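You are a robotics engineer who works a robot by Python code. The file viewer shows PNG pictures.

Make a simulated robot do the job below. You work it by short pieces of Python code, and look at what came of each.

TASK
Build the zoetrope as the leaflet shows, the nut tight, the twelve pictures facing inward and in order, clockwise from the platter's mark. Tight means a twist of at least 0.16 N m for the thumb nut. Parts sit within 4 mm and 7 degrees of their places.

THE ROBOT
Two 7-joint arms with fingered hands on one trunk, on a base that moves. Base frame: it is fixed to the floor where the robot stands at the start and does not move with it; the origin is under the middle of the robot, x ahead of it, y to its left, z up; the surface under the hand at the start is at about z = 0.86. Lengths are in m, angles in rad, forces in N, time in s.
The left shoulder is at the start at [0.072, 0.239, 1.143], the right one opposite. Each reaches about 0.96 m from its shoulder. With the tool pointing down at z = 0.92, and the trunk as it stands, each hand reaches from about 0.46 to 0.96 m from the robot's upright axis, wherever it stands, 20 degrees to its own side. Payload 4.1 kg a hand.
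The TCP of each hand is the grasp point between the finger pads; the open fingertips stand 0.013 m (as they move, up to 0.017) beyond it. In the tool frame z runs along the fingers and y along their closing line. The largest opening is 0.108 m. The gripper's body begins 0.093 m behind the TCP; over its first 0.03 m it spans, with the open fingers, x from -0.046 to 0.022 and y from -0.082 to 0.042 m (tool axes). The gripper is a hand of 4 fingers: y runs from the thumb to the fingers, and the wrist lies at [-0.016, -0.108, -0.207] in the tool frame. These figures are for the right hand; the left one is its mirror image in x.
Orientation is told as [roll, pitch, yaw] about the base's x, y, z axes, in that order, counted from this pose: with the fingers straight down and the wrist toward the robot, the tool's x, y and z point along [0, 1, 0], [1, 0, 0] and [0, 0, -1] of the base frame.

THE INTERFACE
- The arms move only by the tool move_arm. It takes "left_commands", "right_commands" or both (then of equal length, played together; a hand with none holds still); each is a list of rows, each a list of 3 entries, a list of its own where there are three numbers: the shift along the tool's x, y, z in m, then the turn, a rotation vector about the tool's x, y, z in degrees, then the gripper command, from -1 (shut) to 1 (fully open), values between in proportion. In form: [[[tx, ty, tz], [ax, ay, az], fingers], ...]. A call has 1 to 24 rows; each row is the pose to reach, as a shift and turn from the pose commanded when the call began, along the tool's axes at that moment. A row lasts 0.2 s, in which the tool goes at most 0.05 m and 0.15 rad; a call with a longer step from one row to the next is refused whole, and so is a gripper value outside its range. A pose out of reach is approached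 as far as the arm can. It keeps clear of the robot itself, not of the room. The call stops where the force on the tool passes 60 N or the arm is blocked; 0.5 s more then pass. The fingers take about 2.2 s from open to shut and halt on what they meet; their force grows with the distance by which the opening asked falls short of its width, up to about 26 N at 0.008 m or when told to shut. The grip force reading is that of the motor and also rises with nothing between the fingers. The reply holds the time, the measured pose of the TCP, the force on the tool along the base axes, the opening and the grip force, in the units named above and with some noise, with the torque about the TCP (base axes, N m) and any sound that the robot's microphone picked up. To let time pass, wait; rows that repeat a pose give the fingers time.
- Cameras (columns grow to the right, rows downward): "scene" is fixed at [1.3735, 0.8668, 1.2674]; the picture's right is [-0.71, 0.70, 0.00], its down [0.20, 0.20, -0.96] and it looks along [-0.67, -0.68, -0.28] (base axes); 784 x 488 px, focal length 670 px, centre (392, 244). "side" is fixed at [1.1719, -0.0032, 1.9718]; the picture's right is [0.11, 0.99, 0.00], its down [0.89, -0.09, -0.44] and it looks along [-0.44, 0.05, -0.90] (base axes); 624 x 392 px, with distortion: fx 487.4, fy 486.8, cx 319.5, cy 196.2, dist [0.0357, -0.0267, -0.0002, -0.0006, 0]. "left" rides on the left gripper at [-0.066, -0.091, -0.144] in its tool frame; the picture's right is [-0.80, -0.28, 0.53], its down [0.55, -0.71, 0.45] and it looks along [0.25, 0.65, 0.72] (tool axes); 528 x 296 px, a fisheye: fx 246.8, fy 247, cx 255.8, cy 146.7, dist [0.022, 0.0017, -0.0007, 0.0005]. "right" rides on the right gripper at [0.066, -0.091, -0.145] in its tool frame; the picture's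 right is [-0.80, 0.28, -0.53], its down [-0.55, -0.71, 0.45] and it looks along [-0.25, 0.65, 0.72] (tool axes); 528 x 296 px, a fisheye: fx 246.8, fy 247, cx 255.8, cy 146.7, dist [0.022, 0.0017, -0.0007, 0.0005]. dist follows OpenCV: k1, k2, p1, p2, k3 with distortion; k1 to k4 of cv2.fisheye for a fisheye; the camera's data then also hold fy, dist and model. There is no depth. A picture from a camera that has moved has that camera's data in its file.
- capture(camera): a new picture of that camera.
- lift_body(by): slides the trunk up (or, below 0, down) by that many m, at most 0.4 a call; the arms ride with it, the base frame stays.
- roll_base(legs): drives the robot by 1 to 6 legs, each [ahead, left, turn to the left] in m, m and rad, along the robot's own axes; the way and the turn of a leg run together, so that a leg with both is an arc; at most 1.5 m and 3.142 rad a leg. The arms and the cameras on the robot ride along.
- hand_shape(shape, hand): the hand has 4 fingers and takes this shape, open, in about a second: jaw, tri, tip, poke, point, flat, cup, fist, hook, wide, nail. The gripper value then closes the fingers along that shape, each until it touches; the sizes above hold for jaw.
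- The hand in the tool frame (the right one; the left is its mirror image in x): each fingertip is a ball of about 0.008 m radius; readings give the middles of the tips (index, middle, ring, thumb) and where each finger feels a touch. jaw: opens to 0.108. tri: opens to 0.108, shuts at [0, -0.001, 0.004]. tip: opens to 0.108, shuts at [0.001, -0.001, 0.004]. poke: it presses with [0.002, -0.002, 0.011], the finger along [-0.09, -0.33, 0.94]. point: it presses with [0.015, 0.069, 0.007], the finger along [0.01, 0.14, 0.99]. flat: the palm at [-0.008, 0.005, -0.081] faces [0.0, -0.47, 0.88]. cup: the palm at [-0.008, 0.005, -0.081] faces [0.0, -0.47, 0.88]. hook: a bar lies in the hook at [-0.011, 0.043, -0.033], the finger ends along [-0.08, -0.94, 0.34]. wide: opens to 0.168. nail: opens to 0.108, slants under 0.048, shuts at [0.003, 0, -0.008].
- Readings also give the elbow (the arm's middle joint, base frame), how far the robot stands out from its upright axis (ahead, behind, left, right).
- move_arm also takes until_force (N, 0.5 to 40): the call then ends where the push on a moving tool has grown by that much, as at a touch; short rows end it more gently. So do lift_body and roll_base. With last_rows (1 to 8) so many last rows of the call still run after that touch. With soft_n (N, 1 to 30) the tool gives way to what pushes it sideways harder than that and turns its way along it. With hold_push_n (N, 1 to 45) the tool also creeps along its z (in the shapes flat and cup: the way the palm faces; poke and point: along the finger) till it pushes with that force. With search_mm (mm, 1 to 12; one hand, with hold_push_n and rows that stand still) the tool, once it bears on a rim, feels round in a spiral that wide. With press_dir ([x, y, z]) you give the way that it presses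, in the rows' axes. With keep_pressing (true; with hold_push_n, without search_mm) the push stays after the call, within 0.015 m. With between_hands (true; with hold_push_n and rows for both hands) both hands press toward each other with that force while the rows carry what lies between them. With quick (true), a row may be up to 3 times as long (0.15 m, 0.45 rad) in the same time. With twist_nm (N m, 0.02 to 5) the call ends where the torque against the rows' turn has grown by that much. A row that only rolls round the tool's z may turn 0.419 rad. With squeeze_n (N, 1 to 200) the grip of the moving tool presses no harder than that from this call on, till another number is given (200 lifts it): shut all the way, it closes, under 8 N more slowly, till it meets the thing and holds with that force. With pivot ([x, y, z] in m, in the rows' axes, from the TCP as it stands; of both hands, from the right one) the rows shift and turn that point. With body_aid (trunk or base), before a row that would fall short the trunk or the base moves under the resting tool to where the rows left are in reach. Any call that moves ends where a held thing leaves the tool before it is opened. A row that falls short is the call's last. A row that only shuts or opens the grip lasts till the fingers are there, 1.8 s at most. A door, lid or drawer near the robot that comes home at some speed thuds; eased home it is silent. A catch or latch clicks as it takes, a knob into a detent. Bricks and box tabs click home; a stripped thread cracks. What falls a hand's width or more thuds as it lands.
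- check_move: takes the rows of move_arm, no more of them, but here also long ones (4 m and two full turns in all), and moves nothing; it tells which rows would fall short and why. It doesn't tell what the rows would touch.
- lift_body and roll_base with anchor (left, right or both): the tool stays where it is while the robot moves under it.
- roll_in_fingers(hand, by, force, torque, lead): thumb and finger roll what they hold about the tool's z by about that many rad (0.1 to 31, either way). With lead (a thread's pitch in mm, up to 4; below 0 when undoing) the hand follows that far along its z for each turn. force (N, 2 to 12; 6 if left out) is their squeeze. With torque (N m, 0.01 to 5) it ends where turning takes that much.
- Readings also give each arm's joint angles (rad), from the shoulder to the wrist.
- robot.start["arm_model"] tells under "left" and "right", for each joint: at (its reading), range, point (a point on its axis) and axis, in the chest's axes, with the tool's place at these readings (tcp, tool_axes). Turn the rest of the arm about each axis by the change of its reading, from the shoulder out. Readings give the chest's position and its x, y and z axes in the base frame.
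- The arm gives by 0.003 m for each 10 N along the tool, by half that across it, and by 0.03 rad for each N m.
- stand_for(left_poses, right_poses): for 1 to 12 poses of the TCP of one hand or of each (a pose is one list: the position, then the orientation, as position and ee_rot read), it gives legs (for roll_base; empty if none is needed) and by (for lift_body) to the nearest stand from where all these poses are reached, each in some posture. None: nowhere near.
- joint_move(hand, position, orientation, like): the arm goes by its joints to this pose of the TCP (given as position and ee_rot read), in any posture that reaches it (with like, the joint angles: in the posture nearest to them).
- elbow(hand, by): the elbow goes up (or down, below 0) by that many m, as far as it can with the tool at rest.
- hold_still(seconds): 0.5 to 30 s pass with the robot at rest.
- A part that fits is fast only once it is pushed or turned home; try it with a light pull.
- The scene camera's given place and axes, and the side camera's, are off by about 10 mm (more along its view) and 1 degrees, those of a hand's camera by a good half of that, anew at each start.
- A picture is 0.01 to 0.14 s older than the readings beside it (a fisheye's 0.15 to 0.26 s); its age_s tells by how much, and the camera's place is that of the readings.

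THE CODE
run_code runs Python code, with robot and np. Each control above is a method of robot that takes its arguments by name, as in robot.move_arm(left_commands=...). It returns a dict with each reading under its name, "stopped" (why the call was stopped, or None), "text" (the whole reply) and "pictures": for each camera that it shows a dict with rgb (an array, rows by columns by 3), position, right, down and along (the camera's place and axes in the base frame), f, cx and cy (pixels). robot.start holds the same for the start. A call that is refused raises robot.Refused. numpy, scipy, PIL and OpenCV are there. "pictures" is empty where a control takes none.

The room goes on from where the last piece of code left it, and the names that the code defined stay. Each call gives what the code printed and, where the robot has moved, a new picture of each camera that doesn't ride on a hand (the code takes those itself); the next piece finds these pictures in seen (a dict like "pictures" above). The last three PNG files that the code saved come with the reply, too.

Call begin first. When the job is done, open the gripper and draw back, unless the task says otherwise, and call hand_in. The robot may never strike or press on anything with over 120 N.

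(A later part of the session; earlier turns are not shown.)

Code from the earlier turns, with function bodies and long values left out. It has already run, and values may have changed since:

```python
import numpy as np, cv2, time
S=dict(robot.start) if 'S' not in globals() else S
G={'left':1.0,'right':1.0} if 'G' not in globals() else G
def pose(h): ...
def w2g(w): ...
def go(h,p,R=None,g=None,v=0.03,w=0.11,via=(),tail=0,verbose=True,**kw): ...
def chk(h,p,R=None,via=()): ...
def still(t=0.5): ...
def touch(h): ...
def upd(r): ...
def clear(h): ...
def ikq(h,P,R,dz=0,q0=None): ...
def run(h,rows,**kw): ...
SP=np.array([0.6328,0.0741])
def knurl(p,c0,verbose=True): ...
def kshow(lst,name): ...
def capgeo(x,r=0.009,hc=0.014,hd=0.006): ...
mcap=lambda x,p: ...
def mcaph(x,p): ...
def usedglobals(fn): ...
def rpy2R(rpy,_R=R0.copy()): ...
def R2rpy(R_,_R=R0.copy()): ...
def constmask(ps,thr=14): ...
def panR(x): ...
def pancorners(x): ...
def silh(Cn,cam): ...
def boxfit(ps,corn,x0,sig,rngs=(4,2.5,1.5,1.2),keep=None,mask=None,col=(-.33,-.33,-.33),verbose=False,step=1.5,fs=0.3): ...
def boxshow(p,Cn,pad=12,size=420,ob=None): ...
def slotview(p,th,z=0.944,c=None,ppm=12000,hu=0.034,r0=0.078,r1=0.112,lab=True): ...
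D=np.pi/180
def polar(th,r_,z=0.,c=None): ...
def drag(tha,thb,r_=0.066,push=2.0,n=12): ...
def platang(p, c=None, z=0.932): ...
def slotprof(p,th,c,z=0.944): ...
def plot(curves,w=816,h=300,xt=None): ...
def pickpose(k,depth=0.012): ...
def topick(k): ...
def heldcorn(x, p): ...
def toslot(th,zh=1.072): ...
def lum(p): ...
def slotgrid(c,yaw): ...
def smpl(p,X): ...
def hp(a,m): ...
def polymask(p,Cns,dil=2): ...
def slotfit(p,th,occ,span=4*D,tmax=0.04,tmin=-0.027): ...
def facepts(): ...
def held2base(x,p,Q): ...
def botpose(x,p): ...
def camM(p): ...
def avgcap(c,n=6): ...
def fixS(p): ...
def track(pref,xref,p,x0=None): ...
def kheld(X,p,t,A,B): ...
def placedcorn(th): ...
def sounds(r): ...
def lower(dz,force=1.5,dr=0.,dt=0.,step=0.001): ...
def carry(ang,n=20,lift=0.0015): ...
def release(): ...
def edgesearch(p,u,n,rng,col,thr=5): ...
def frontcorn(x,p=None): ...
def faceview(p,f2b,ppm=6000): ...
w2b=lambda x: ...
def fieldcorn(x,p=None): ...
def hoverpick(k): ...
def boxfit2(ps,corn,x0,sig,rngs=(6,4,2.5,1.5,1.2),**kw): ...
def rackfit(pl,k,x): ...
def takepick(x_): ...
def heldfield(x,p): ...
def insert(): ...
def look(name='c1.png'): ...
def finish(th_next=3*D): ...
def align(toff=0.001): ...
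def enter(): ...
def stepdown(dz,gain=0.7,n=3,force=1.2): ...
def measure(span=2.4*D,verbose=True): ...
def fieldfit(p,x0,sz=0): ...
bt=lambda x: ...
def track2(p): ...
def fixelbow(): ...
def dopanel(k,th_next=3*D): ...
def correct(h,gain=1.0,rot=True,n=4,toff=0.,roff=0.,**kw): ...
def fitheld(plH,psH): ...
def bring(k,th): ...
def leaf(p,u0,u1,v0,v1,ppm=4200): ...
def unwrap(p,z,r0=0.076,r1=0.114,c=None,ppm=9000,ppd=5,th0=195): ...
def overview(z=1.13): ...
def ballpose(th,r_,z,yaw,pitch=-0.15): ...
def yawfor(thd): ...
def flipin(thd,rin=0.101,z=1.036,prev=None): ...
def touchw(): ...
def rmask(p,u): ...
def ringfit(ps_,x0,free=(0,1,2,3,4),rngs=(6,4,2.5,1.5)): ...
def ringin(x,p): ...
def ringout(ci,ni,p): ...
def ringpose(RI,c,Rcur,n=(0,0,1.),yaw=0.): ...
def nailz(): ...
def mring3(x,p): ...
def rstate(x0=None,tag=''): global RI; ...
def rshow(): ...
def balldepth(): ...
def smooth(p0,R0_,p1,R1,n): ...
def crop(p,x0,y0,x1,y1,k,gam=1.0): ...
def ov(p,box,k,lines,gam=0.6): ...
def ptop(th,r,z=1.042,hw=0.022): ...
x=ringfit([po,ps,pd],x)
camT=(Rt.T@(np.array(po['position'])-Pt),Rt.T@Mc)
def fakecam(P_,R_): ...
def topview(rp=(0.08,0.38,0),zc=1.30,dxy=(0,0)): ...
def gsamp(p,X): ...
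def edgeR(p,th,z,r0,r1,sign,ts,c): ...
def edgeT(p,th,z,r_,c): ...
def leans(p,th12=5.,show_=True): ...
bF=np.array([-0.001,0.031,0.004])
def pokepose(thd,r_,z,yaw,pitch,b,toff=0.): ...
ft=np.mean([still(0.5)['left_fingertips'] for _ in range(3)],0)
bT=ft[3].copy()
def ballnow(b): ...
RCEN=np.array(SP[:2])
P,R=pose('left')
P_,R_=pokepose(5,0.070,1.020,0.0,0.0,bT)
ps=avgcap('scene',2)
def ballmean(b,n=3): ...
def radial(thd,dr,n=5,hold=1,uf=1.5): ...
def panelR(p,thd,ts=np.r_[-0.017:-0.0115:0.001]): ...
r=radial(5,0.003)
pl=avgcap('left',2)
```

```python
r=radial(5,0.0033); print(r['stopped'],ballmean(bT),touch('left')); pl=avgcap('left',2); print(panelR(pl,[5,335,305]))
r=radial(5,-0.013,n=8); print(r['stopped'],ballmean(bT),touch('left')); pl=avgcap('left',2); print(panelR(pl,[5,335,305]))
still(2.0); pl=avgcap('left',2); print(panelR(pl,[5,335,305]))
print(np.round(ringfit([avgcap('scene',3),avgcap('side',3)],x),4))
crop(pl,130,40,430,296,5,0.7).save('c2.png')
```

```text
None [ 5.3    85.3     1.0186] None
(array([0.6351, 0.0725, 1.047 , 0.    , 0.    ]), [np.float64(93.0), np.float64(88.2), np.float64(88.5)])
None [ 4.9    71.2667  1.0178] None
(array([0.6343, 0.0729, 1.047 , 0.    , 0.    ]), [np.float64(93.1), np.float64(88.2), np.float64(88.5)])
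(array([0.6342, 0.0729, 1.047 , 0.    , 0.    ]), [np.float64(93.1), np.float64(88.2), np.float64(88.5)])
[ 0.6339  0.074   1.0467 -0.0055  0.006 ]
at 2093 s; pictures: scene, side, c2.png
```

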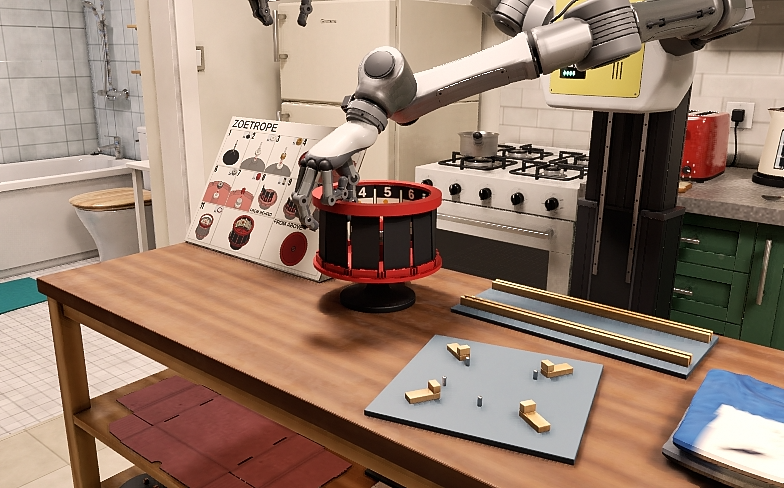

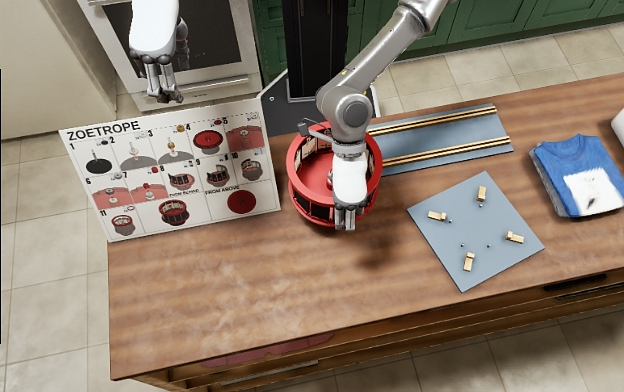

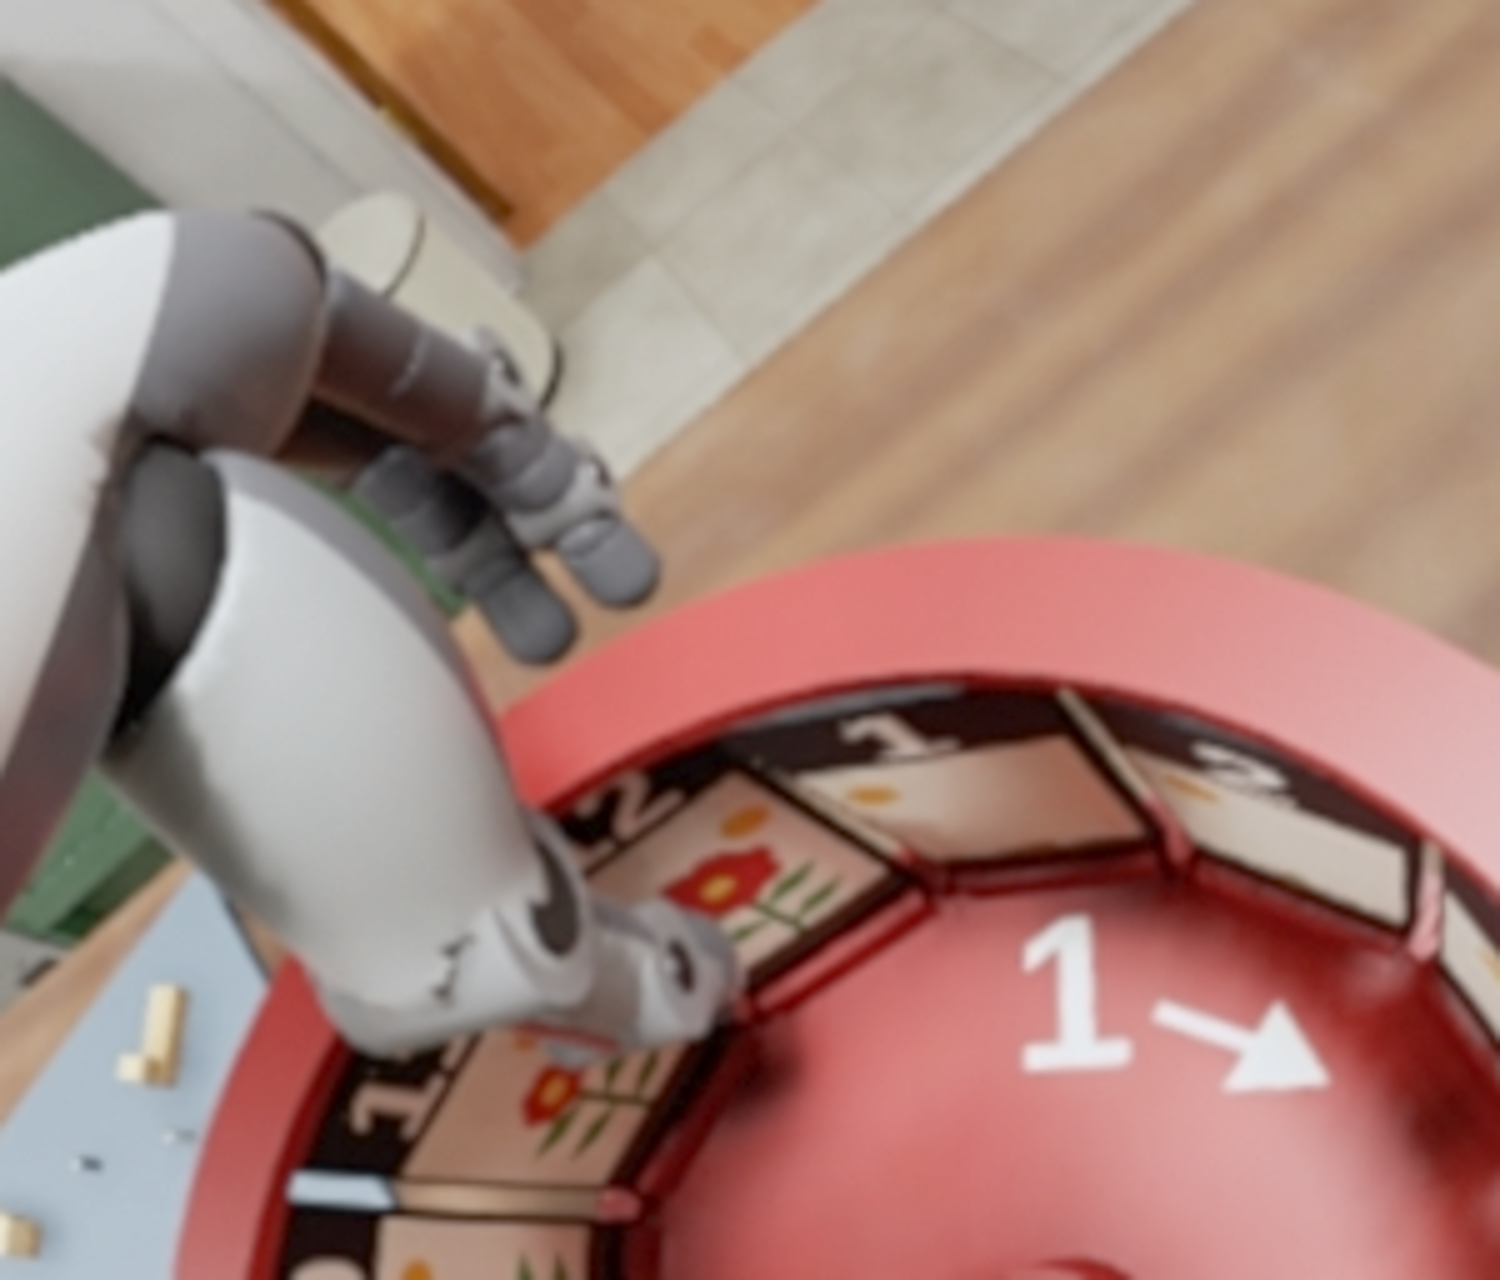

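```python
def liftout():
    P,R=pose('left'); p1=np.r_[P[:2],1.090]
    r=run('left',smooth(P,R,p1,R,8),until_force=2.0)
    if r['stopped'] or sounds(r): print('LIFT',r['stopped'],sounds(r))
def sidegeo(thd,yaw,side):
    if side=='T': return 0.0,1.020,bT,0.
    o=thd*D-np.pi-yaw
    return -0.28,1.025,bF,0.0093*abs(np.sin(o))
def enterside(thd,yaw,side,toff=0.,rin=0.070):
    pitch,z,b,dr=sidegeo(thd,yaw,side)
    P_,R_=pokepose(thd,rin-dr*0.5,z,yaw,pitch,b,toff)
    go('left',np.r_[P_[:2],1.090],R_,v=0.022,w=0.09,tail=2,verbose=False)
    P,R=pose('left'); e=np.linalg.norm(P[:2]-P_[:2]); assert e<0.004,e
    r=run('left',smooth(P,R,P_,R_,12)+[(P_,R_)],until_force=2.0)
    print('in',thd,side,r['stopped'],[float(v) for v in ballnow(b)],touch('left'),np.round(S['left_joint angles'],2),'leaf',round(float(clear('left').min()),3),sounds(r))
    return r
liftout()
G['left']=w2g(0.047); upd(robot.move_arm(left_commands=[[[0,0,0],[0,0,0],G['left']]]*2))
ft=np.mean([still(0.5)['left_fingertips'] for _ in range(4)],0); print(np.round(ft,4),S['left_gripper_width'])
bT=ft[3].copy(); bF=ft[:2].mean(0)
P_,R_=pokepose(185,0.070,1.025,-0.1,-0.28,bF); print(P_,chk('left',np.r_[P_[:2],1.09],R_))
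go('left',np.r_[P_[:2],1.095],R_,v=0.022,w=0.09,tail=2,verbose=False)
print(S['left_position'],S['left_joint angles'],clear('left'))
P,R=pose('left'); print('cam',P+R@camT[0])
```

```text
[[-0.0087  0.0311  0.0039]
 [ 0.011   0.0302  0.0037]
 [ 0.0271 -0.0089 -0.0597]
 [ 0.0029 -0.0308  0.0034]] 0.0466
[0.5326 0.0699 1.0202] every row is in reach
left fingertips at the last pose, as now bent (base frame): [[0.563, 0.059, 1.095], [0.565, 0.078, 1.095], [0.512, 0.1, 1.146], [0.505, 0.077, 1.079]]
[0.5336, 0.0721, 1.0957] [1.379, 0.614, -1.602, 2.039, 0.403, -1.44, 1.845] [0.57  0.558 0.276 0.263 0.223]
cam [0.388  0.0185 1.2152]
at 2102 s; pictures: scene, side
```

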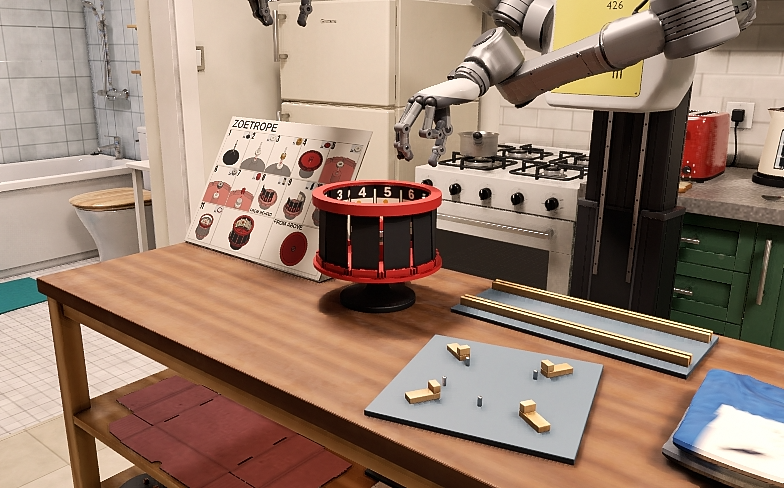

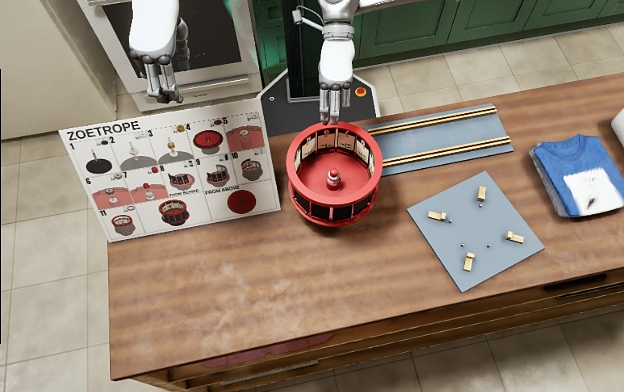

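```python
P,R=pose('left'); P_,R_=pokepose(185,0.070,1.030,-0.1,-0.28,bF)
r=run('left',smooth(P,R,P_,R_,12)+[(P_,R_)],until_force=2.0)
print(r['stopped'],ballmean(bF),touch('left'),S['left_joint angles'],S['chest position'])
ps=avgcap('scene',3); pl=avgcap('left',2)
crop(ps,360,120,480,240,10,0.6).save('c1.png'); crop(pl,130,40,430,296,5,0.7).save('c2.png')
```

```text
None [187.      69.3      1.0305] None [1.356, 0.562, -1.761, 1.951, 0.291, -1.361, 1.976] [-0.1008, 0.0989, 1.3369]
at 2107 s; pictures: scene, side, c1.png, c2.png
```

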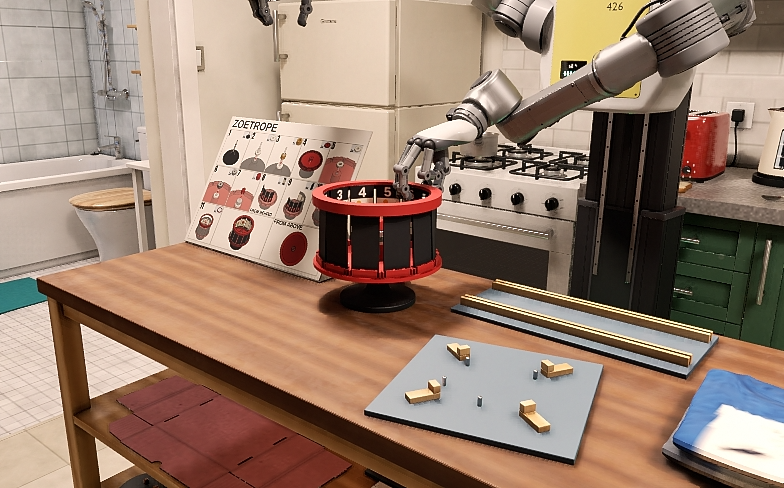

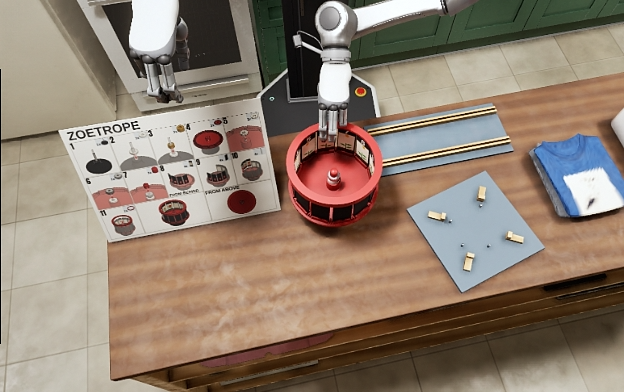

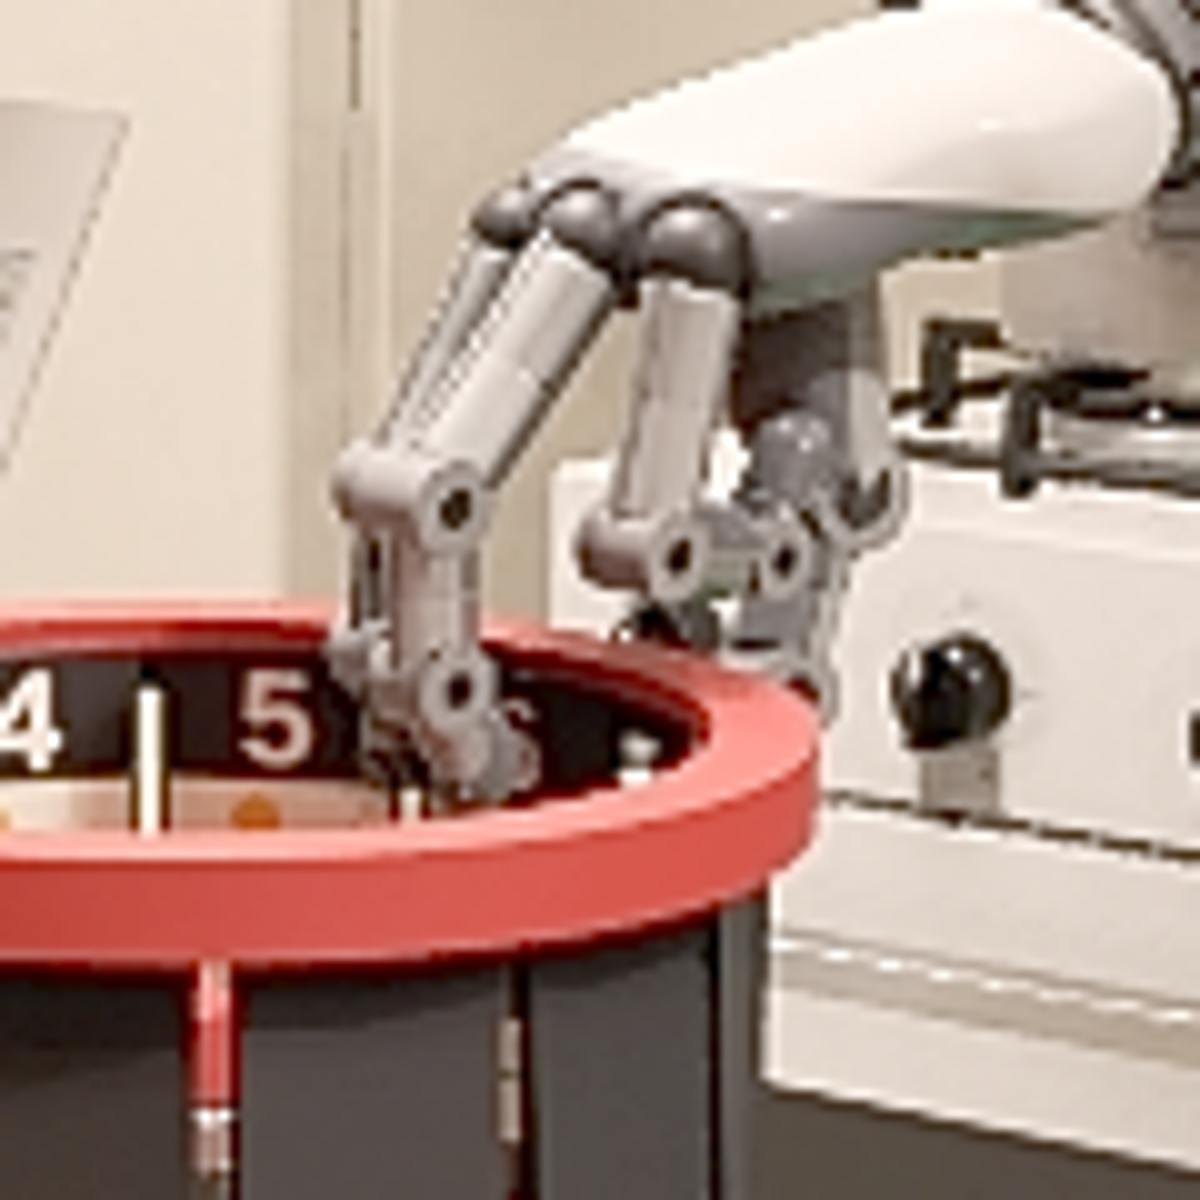

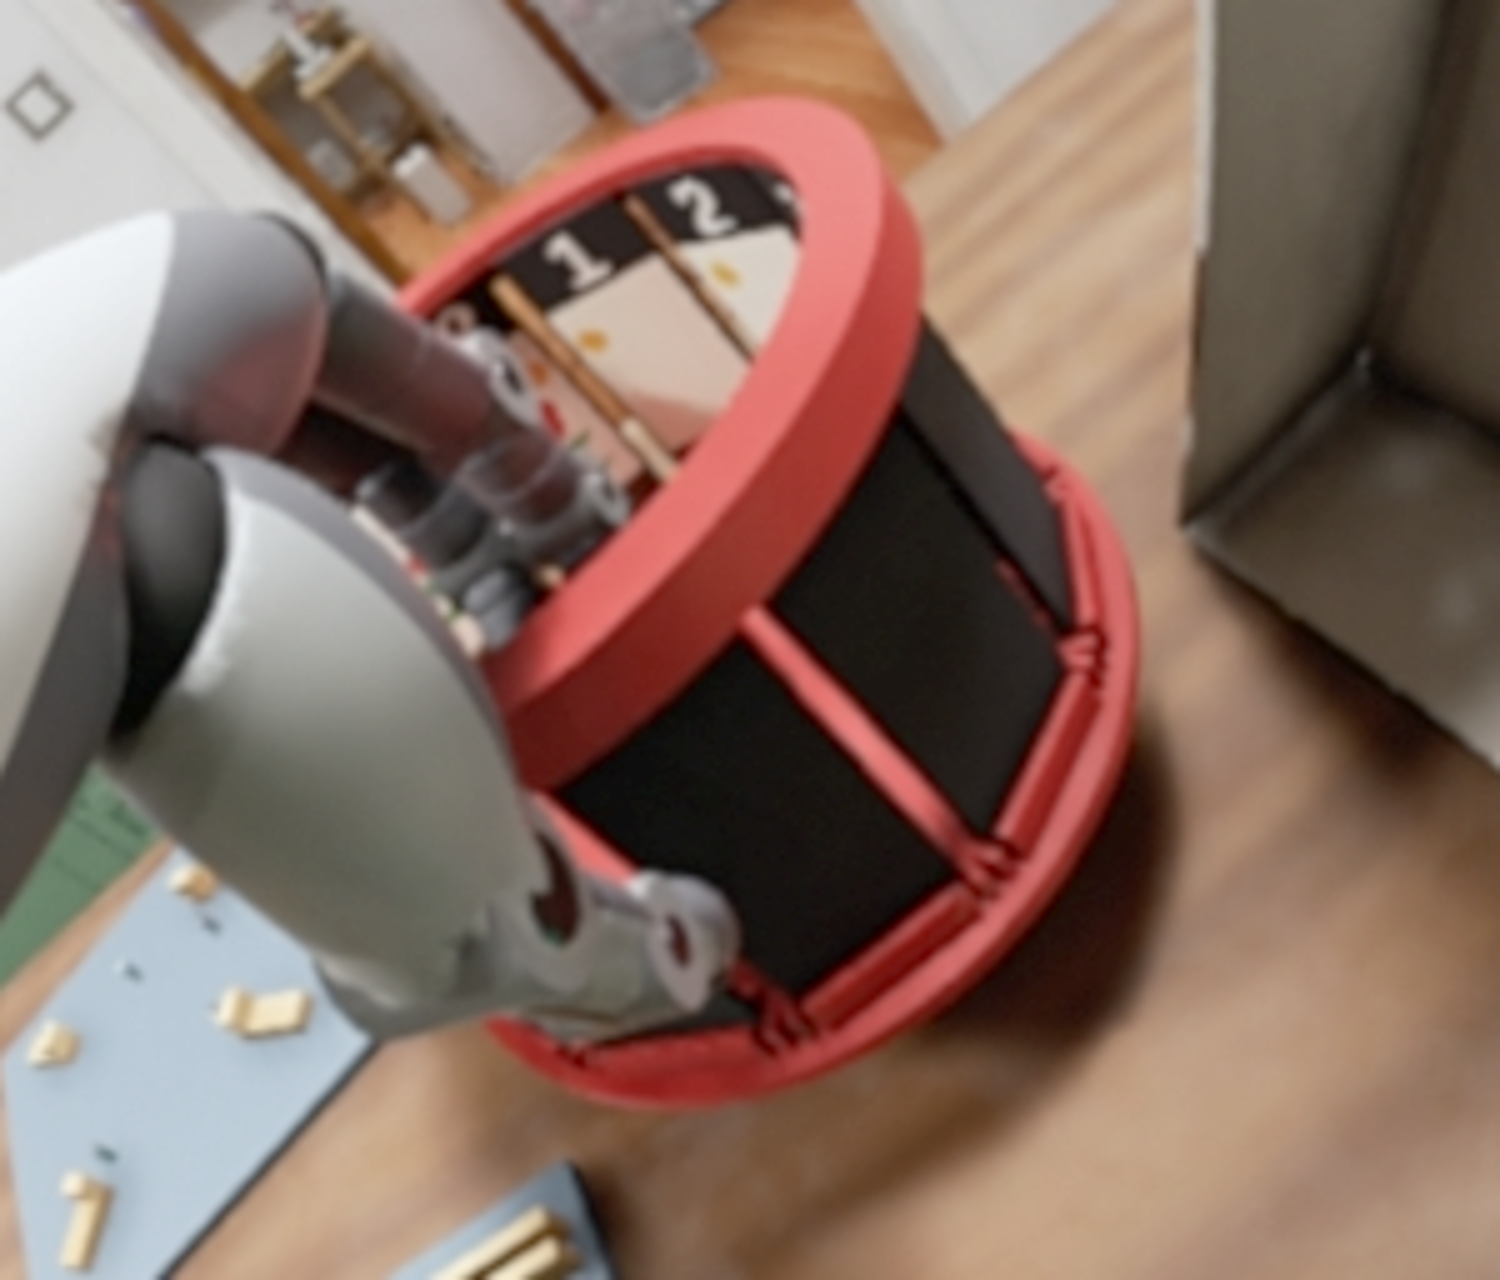

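```python
def radnow(thd,b):
    P,R=pose('left'); X=P+R@b; return (X[:2]-np.array(SP[:2]))@np.array([np.cos(thd*D),np.sin(thd*D)]),X[2]
def radmean(thd,b,n=3):
    v=[radnow(thd,b)]
    for _ in range(n-1): still(0.5); v.append(radnow(thd,b))
    return np.mean(v,0)
def pushpanel(thd,yaw,side,tgt=0.0848):
    pitch,z,b,dr=sidegeo(thd,yaw,side); tgt-=dr
    r0,z0=radmean(thd,b,2); log=[r0]
    r=radial(thd,tgt-0.0055-r0,n=5); assert not r['stopped'],r['stopped']
    r1,z1=radmean(thd,b,3); log.append(r1)
    r=radial(thd,float(np.clip(tgt-r1,0.003,0.0075)),n=6); s1=r['stopped']; snd=sounds(r)
    r2,z2=radmean(thd,b,3); log.append(r2); tc=touch('left')
    if r2<tgt-0.0013 and not s1:
        r=radial(thd,(tgt-r2)*0.8,n=3); r2,z2=radmean(thd,b,3); log.append(r2)
    r=radial(thd,0.0705-dr*0.5-r2,n=7,uf=None)
    print('push',thd,np.round((np.array(log)+dr)*1e3,1),'z',round(z2,4),s1,tc,snd)
def ringnow():
    return np.round(ringfit([avgcap('scene',3),avgcap('side',3)],np.r_[SP[:2],1.047,0,0]),4)
P,R=pose('left')
upd(robot.move_arm(left_commands=[[list(R.T@np.array([0,0,-dz])),[0,0,0],G['left']] for dz in (0.001,0.003,0.005,0.005)],until_force=2.0))
pushpanel(185,-0.1,'F')
print(ringnow())
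pl=avgcap('left',2); crop(pl,130,40,430,296,5,0.7).save('c2.png')
```

```text
push 185 [72.6 77.  85.2] z 1.0248 None None []
[ 0.6298  0.0733  1.0466 -0.0063  0.0053]
at 2115 s; pictures: scene, side, c2.png
```

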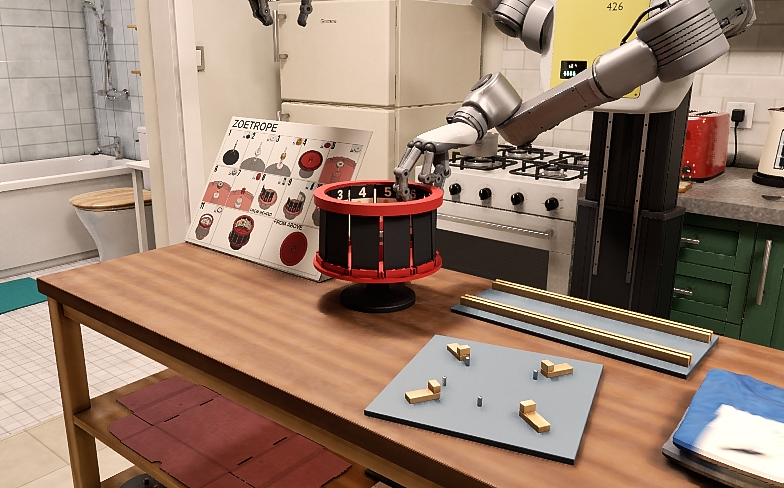

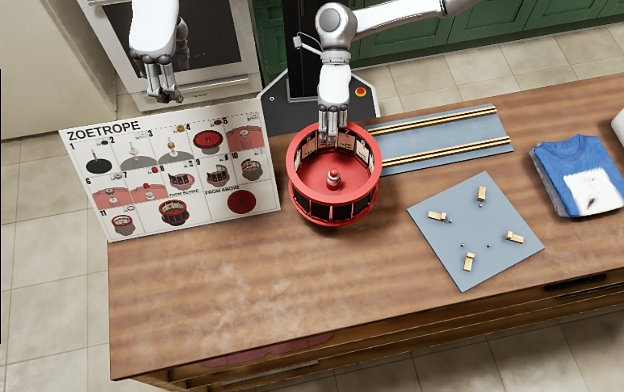

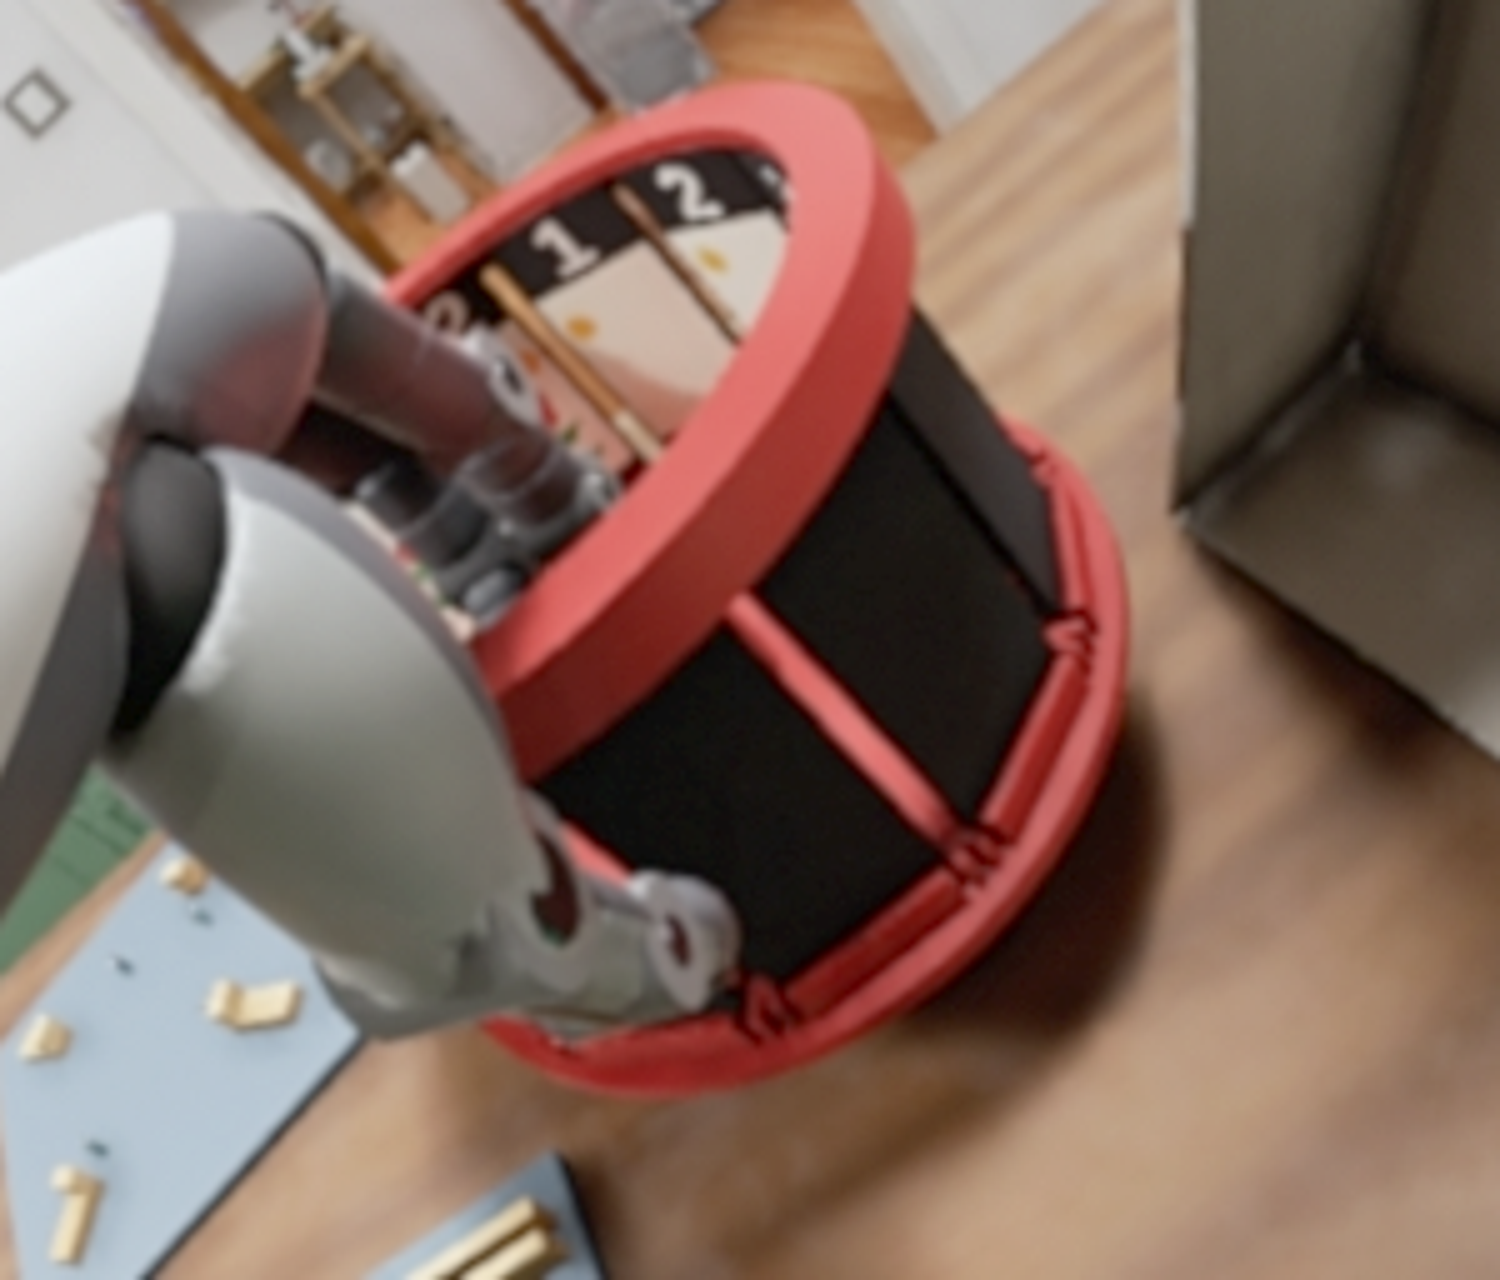

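```python
liftout()
P,R=pose('left'); go('left',P+[0.02,0.02,0.03],R,v=0.02,verbose=False)
pt=topview()
def leans2(p,th12=5.4,show_=True):
    xr=ringfit([p],np.r_[SP[:2],1.047,0,0],free=(0,1,2)); c=np.array(SP[:2],float); dz=xr[2]-1.047
    for rep in range(2):
        res=[]
        for k in range(1,13):
            th=(th12-30*k)*D; ts=np.r_[-0.017:-0.0115:0.001,0.012:0.0175:0.001]
            for it in range(2):
                a=edgeR(p,th,1.0182+dz,0.084,0.1,-1,ts,c); b=edgeR(p,th,0.9542+dz,0.088,0.099,1,ts,c)
                rt=(np.median(a[:6])+np.median(a[6:]))/2; rb=(np.median(b[:6])+np.median(b[6:]))/2
                t1=edgeT(p,th,0.986+dz,(rt+rb)/2,c); th+=np.mean(t1)/0.093
            res.append([k,(th/D)%360,rt*1e3,rb*1e3,np.degrees((rt-rb)/0.064),(rb-(rt-rb)*22.2/64)*1e3])
        res=np.array(res); th=res[:,1]*D
        # centre of the feet circle (radial + tangential evidence)
        dth=((res[:,1]-(th12-30*res[:,0])+180)%360-180)*D*93
        M=np.r_[np.c_[np.cos(th),np.sin(th),np.ones(12),np.zeros(12)],np.c_[-np.sin(th),np.cos(th),np.zeros(12),np.ones(12)]]
        s=np.linalg.lstsq(M,np.r_[res[:,5],dth],rcond=None)[0]
        if rep==0: c=c+s[:2]*1e-3; th12+=s[3]/93/D
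    if show_:
        print('ring',np.round(xr[:3],4),'drum centre',np.round(c,4),'ring offset mm',np.round((xr[:2]-c)*1e3,1),'th12',round(th12,2))
        print(' k  theta  r_fieldtop r_fieldbot lean foot'); print(np.round(res,1))
    return xr,res,c
pt0=pt
xr,res,cc=leans2(pt)
crop(pt,235,55,485,296,6,0.7).save('c1.png')
```

```text
ring [0.6293 0.073  1.0484] drum centre [0.6311 0.0739] ring offset mm [-1.8 -0.8] th12 5.12
 k  theta  r_fieldtop r_fieldbot lean foot
[[  1.  335.   89.3  91.8  -2.2  92.6]
 [  2.  305.   89.2  91.7  -2.2  92.5]
 [  3.  274.9  89.1  91.6  -2.2  92.4]
 [  4.  245.   88.8  91.7  -2.5  92.6]
 [  5.  215.4  89.6  91.7  -1.9  92.5]
 [  6.  185.3  93.6  93.1   0.4  92.9]
 [  7.  155.1  93.4  93.2   0.2  93.1]
 [  8.  125.2  88.8  91.7  -2.5  92.6]
 [  9.   95.2  88.8  91.7  -2.6  92.7]
 [ 10.   64.9  89.8  91.7  -1.7  92.4]
 [ 11.   34.9  89.7  92.   -2.1  92.8]
 [ 12.    5.5  91.2  92.5  -1.1  92.9]]
at 2123 s; pictures: scene, side, c1.png
```

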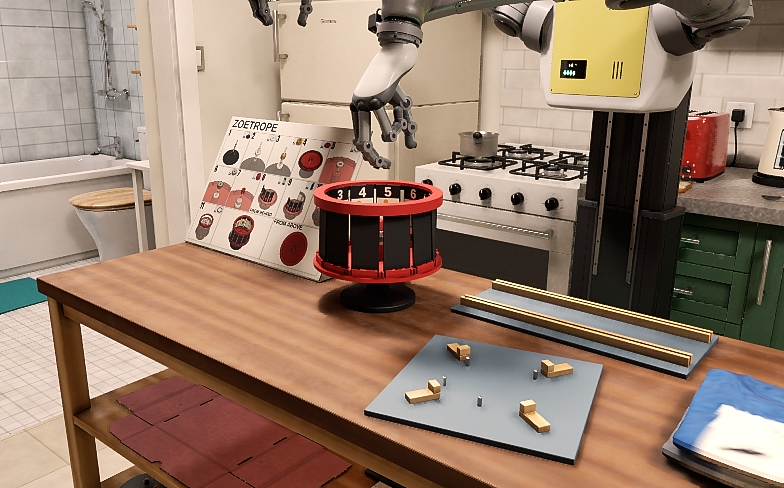

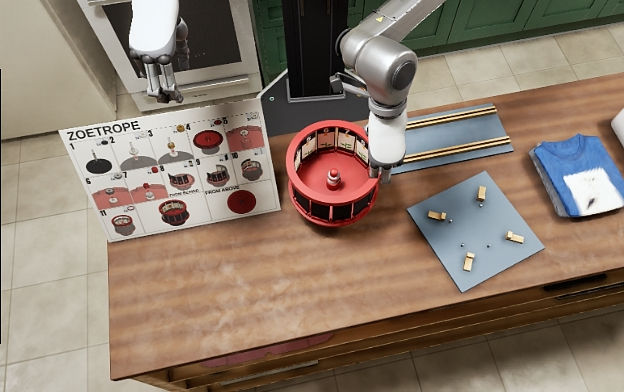

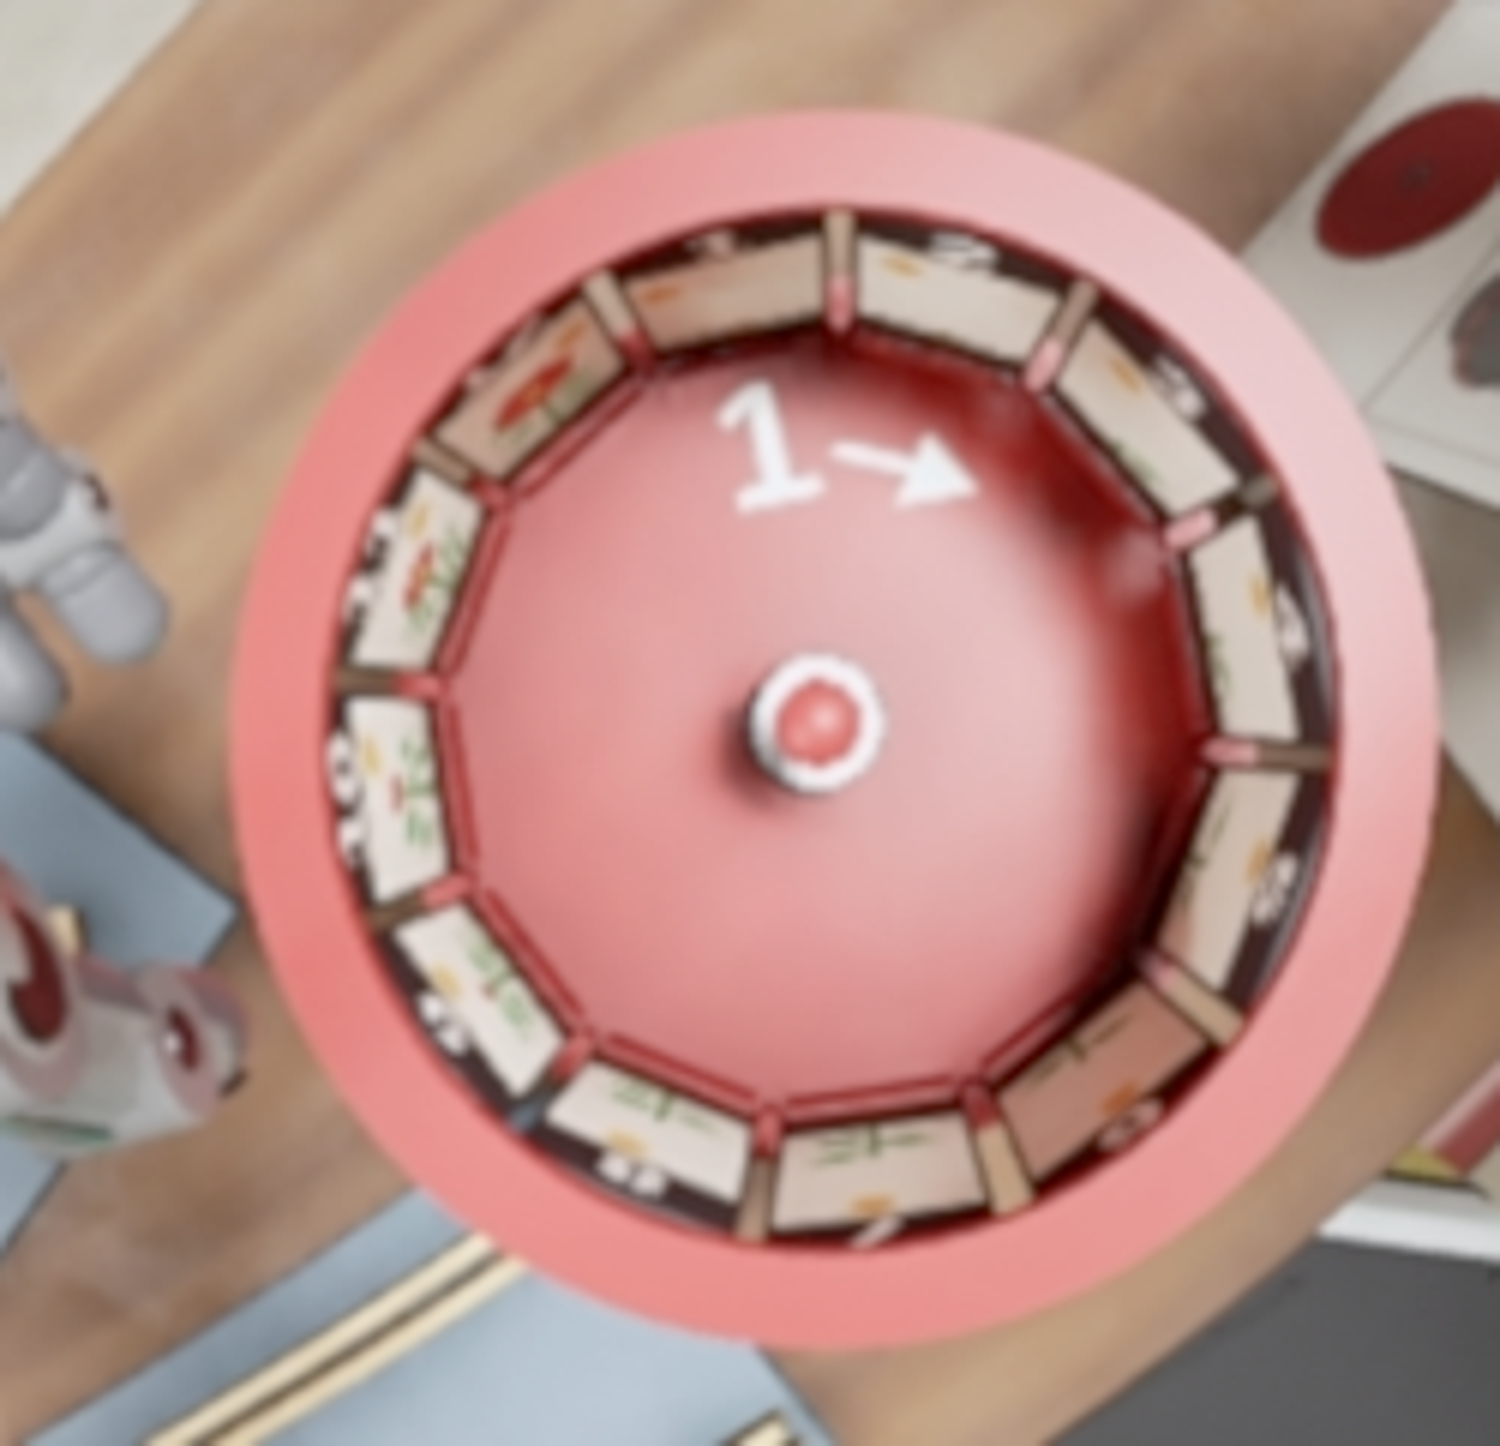

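```python
DC=np.array([0.6318,0.0739]); RREF=np.array([0.6316,0.0741])
def pokepose(thd,r_,z,yaw,pitch,b,toff=0.):
    R_=rpy2R([0,pitch,yaw]); th=thd*D
    return np.r_[DC+r_*np.array([np.cos(th),np.sin(th)])+toff*np.array([-np.sin(th),np.cos(th)]),z]-R_@b,R_
def radnow(thd,b):
    P,R=pose('left'); X=P+R@b; return (X[:2]-DC)@np.array([np.cos(thd*D),np.sin(thd*D)]),X[2]
def radial(thd,dr,n=5,hold=1,uf=1.5,dz=0.):
    P,R=pose('left'); d=R.T@np.array([dr*np.cos(thd*D),dr*np.sin(thd*D),dz])
    s_=np.linspace(0,1,n+1)[1:]; s_=s_*s_*(3-2*s_)
    rows=[[list(d*s),[0,0,0],G['left']] for s in list(s_)+[1.]*hold]
    return upd(robot.move_arm(left_commands=rows,**({'until_force':uf} if uf else {})))
def sidegeo(thd,yaw,side):
    if side=='T': return 0.0,1.023,bT,0.
    o=thd*D-np.pi-yaw
    return -0.28,1.027,bF,0.0093*abs(np.sin(o))
def pushpanel(thd,yaw,side,tgt=0.0838):
    pitch,z,b,dr=sidegeo(thd,yaw,side); tgt-=dr
    r0,z0=radmean(thd,b,2); log=[r0]
    r=radial(thd,tgt-0.0062-r0,n=5,dz=z-z0); assert not r['stopped'],r['stopped']
    r1,z1=radmean(thd,b,3); log.append(r1)
    r=radial(thd,float(np.clip(tgt-r1,0.003,0.008)),n=6,dz=-0.0035); s1=r['stopped']; snd=sounds(r)
    r2,z2=radmean(thd,b,3); log.append(r2); tc=touch('left')
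    if r2<tgt-0.0015 and not s1:
        r=radial(thd,(tgt-r2)*0.7,n=3,dz=-0.0007); r2,z2=radmean(thd,b,3); log.append(r2)
    r=radial(thd,0.070-dr*0.5-r2,n=7,uf=None)
    print('push',thd,np.round((np.array(log)+dr)*1e3,1),'z',round(z2,4),s1,tc,snd)
def doone(k,yaw,side,toff=0.,tgt=0.0838):
    thd=(5.2-30*k)%360
    r=enterside(thd,yaw,side,toff); assert not r['stopped']
    pushpanel(thd,yaw,side,tgt); liftout()
    x_=ringnow(); off=(x_[:2]-RREF)*1e3; print('ring',x_,'off',np.round(off,1),'dir',round(np.degrees(np.arctan2(off[1],off[0]))%360))
doone(11,0.25,'T')
```

```text
in 35.19999999999999 T None [35.7, 69.0, 1.0244] None [ 1.47  0.37 -1.69  1.13  0.98 -1.07  1.61] leaf 0.195 []
push 35.19999999999999 [69.9 77.9 84.3] z 1.0185 None None []
ring [ 0.6309  0.073   1.0464 -0.0043  0.0067] off [-0.7 -1.1] dir 238
at 2140 s; pictures: scene, side
```

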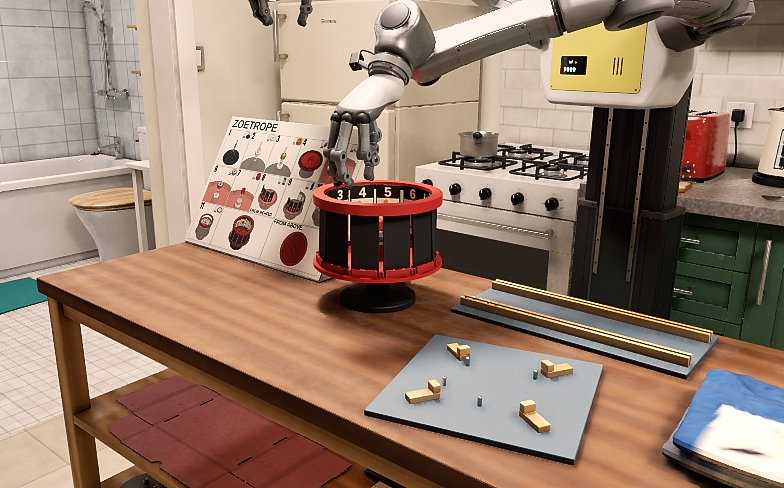

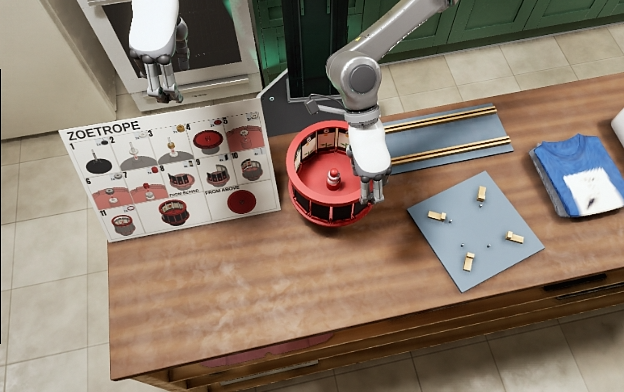

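```python
P_,R_=pokepose(65,0.07,1.023,0.6,0,bT); print(chk('left',P_,R_))
doone(10,0.6,'T')
P,R=pose('left'); go('left',P+[0,0,0.03],R,v=0.02,verbose=False)
pt=topview(); xr,res,cc=leans2(pt)
```

```text
every row is in reach
left fingertips at the last pose, as now bent (base frame): [[0.718, 0.163, 1.02], [0.708, 0.178, 1.021], [0.666, 0.17, 1.086], [0.661, 0.137, 1.023]]
in 65.19999999999999 T None [65.7, 67.1, 1.0233] None [ 1.46  0.4  -1.68  1.24  0.99 -1.33  1.94] leaf 0.188 []
push 65.19999999999999 [67.7 77.  84.3] z 1.0192 None None []
ring [ 0.6314  0.0735  1.0467 -0.0062  0.0065] off [-0.2 -0.6] dir 252
ring [0.6321 0.074  1.0469] drum centre [0.6324 0.0745] ring offset mm [-0.4 -0.5] th12 5.03
 k  theta  r_fieldtop r_fieldbot lean foot
[[  1.  335.   89.2  91.7  -2.3  92.6]
 [  2.  304.8  89.1  91.7  -2.3  92.6]
 [  3.  274.7  89.   91.7  -2.4  92.6]
 [  4.  244.9  88.7  91.5  -2.5  92.4]
 [  5.  215.3  88.7  91.7  -2.7  92.8]
 [  6.  185.2  92.2  92.8  -0.5  92.9]
 [  7.  154.9  93.3  92.8   0.5  92.6]
 [  8.  125.1  88.7  91.4  -2.4  92.3]
 [  9.   95.1  88.6  91.7  -2.8  92.8]
 [ 10.   64.9  92.4  92.7  -0.3  92.8]
 [ 11.   35.   92.7  92.7   0.   92.7]
 [ 12.    5.3  92.3  93.   -0.6  93.2]]
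at 2159 s; pictures: scene, side
```

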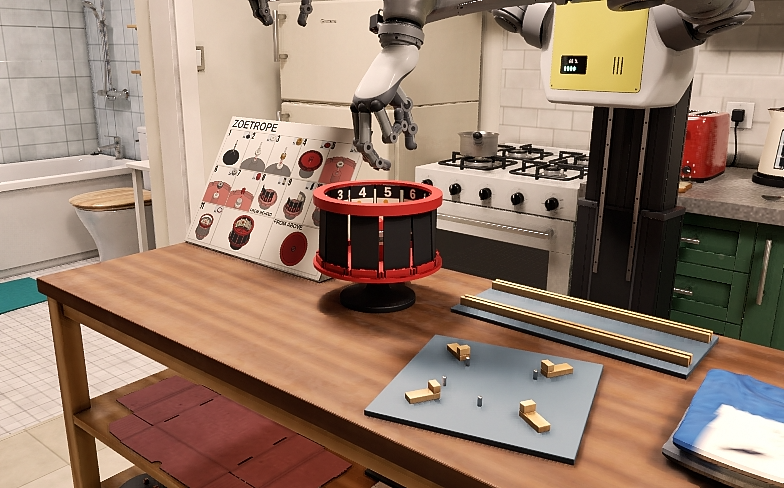

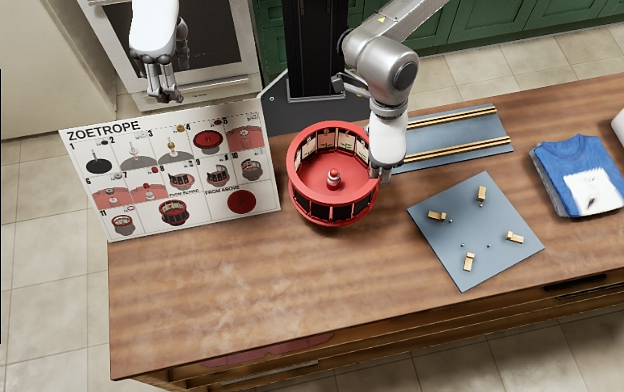

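```python
doone(1,-0.35,'T')
doone(8,-0.7,'F')
```

```text
in 335.2 T None [334.7, 66.9, 1.023] None [ 1.41  0.26 -1.53  0.96  1.1  -0.79  0.89] leaf 0.174 []
push 335.2 [67.9 77.7 84.1] z 1.0207 None None []
ring [ 0.6333  0.0738  1.0467 -0.0063  0.0054] off [ 1.7 -0.3] dir 350
in 125.19999999999999 F None [126.1, 70.5, 1.0274] None [ 1.05  0.86 -1.45  1.86  0.34 -0.6   1.13] leaf 0.315 []
push 125.19999999999999 [72.4 79.  83. ] z 1.0246 None None []
ring [ 0.6318  0.0742  1.0466 -0.0056  0.0069] off [0.2 0.1] dir 27
at 2194 s; pictures: scene, side
```

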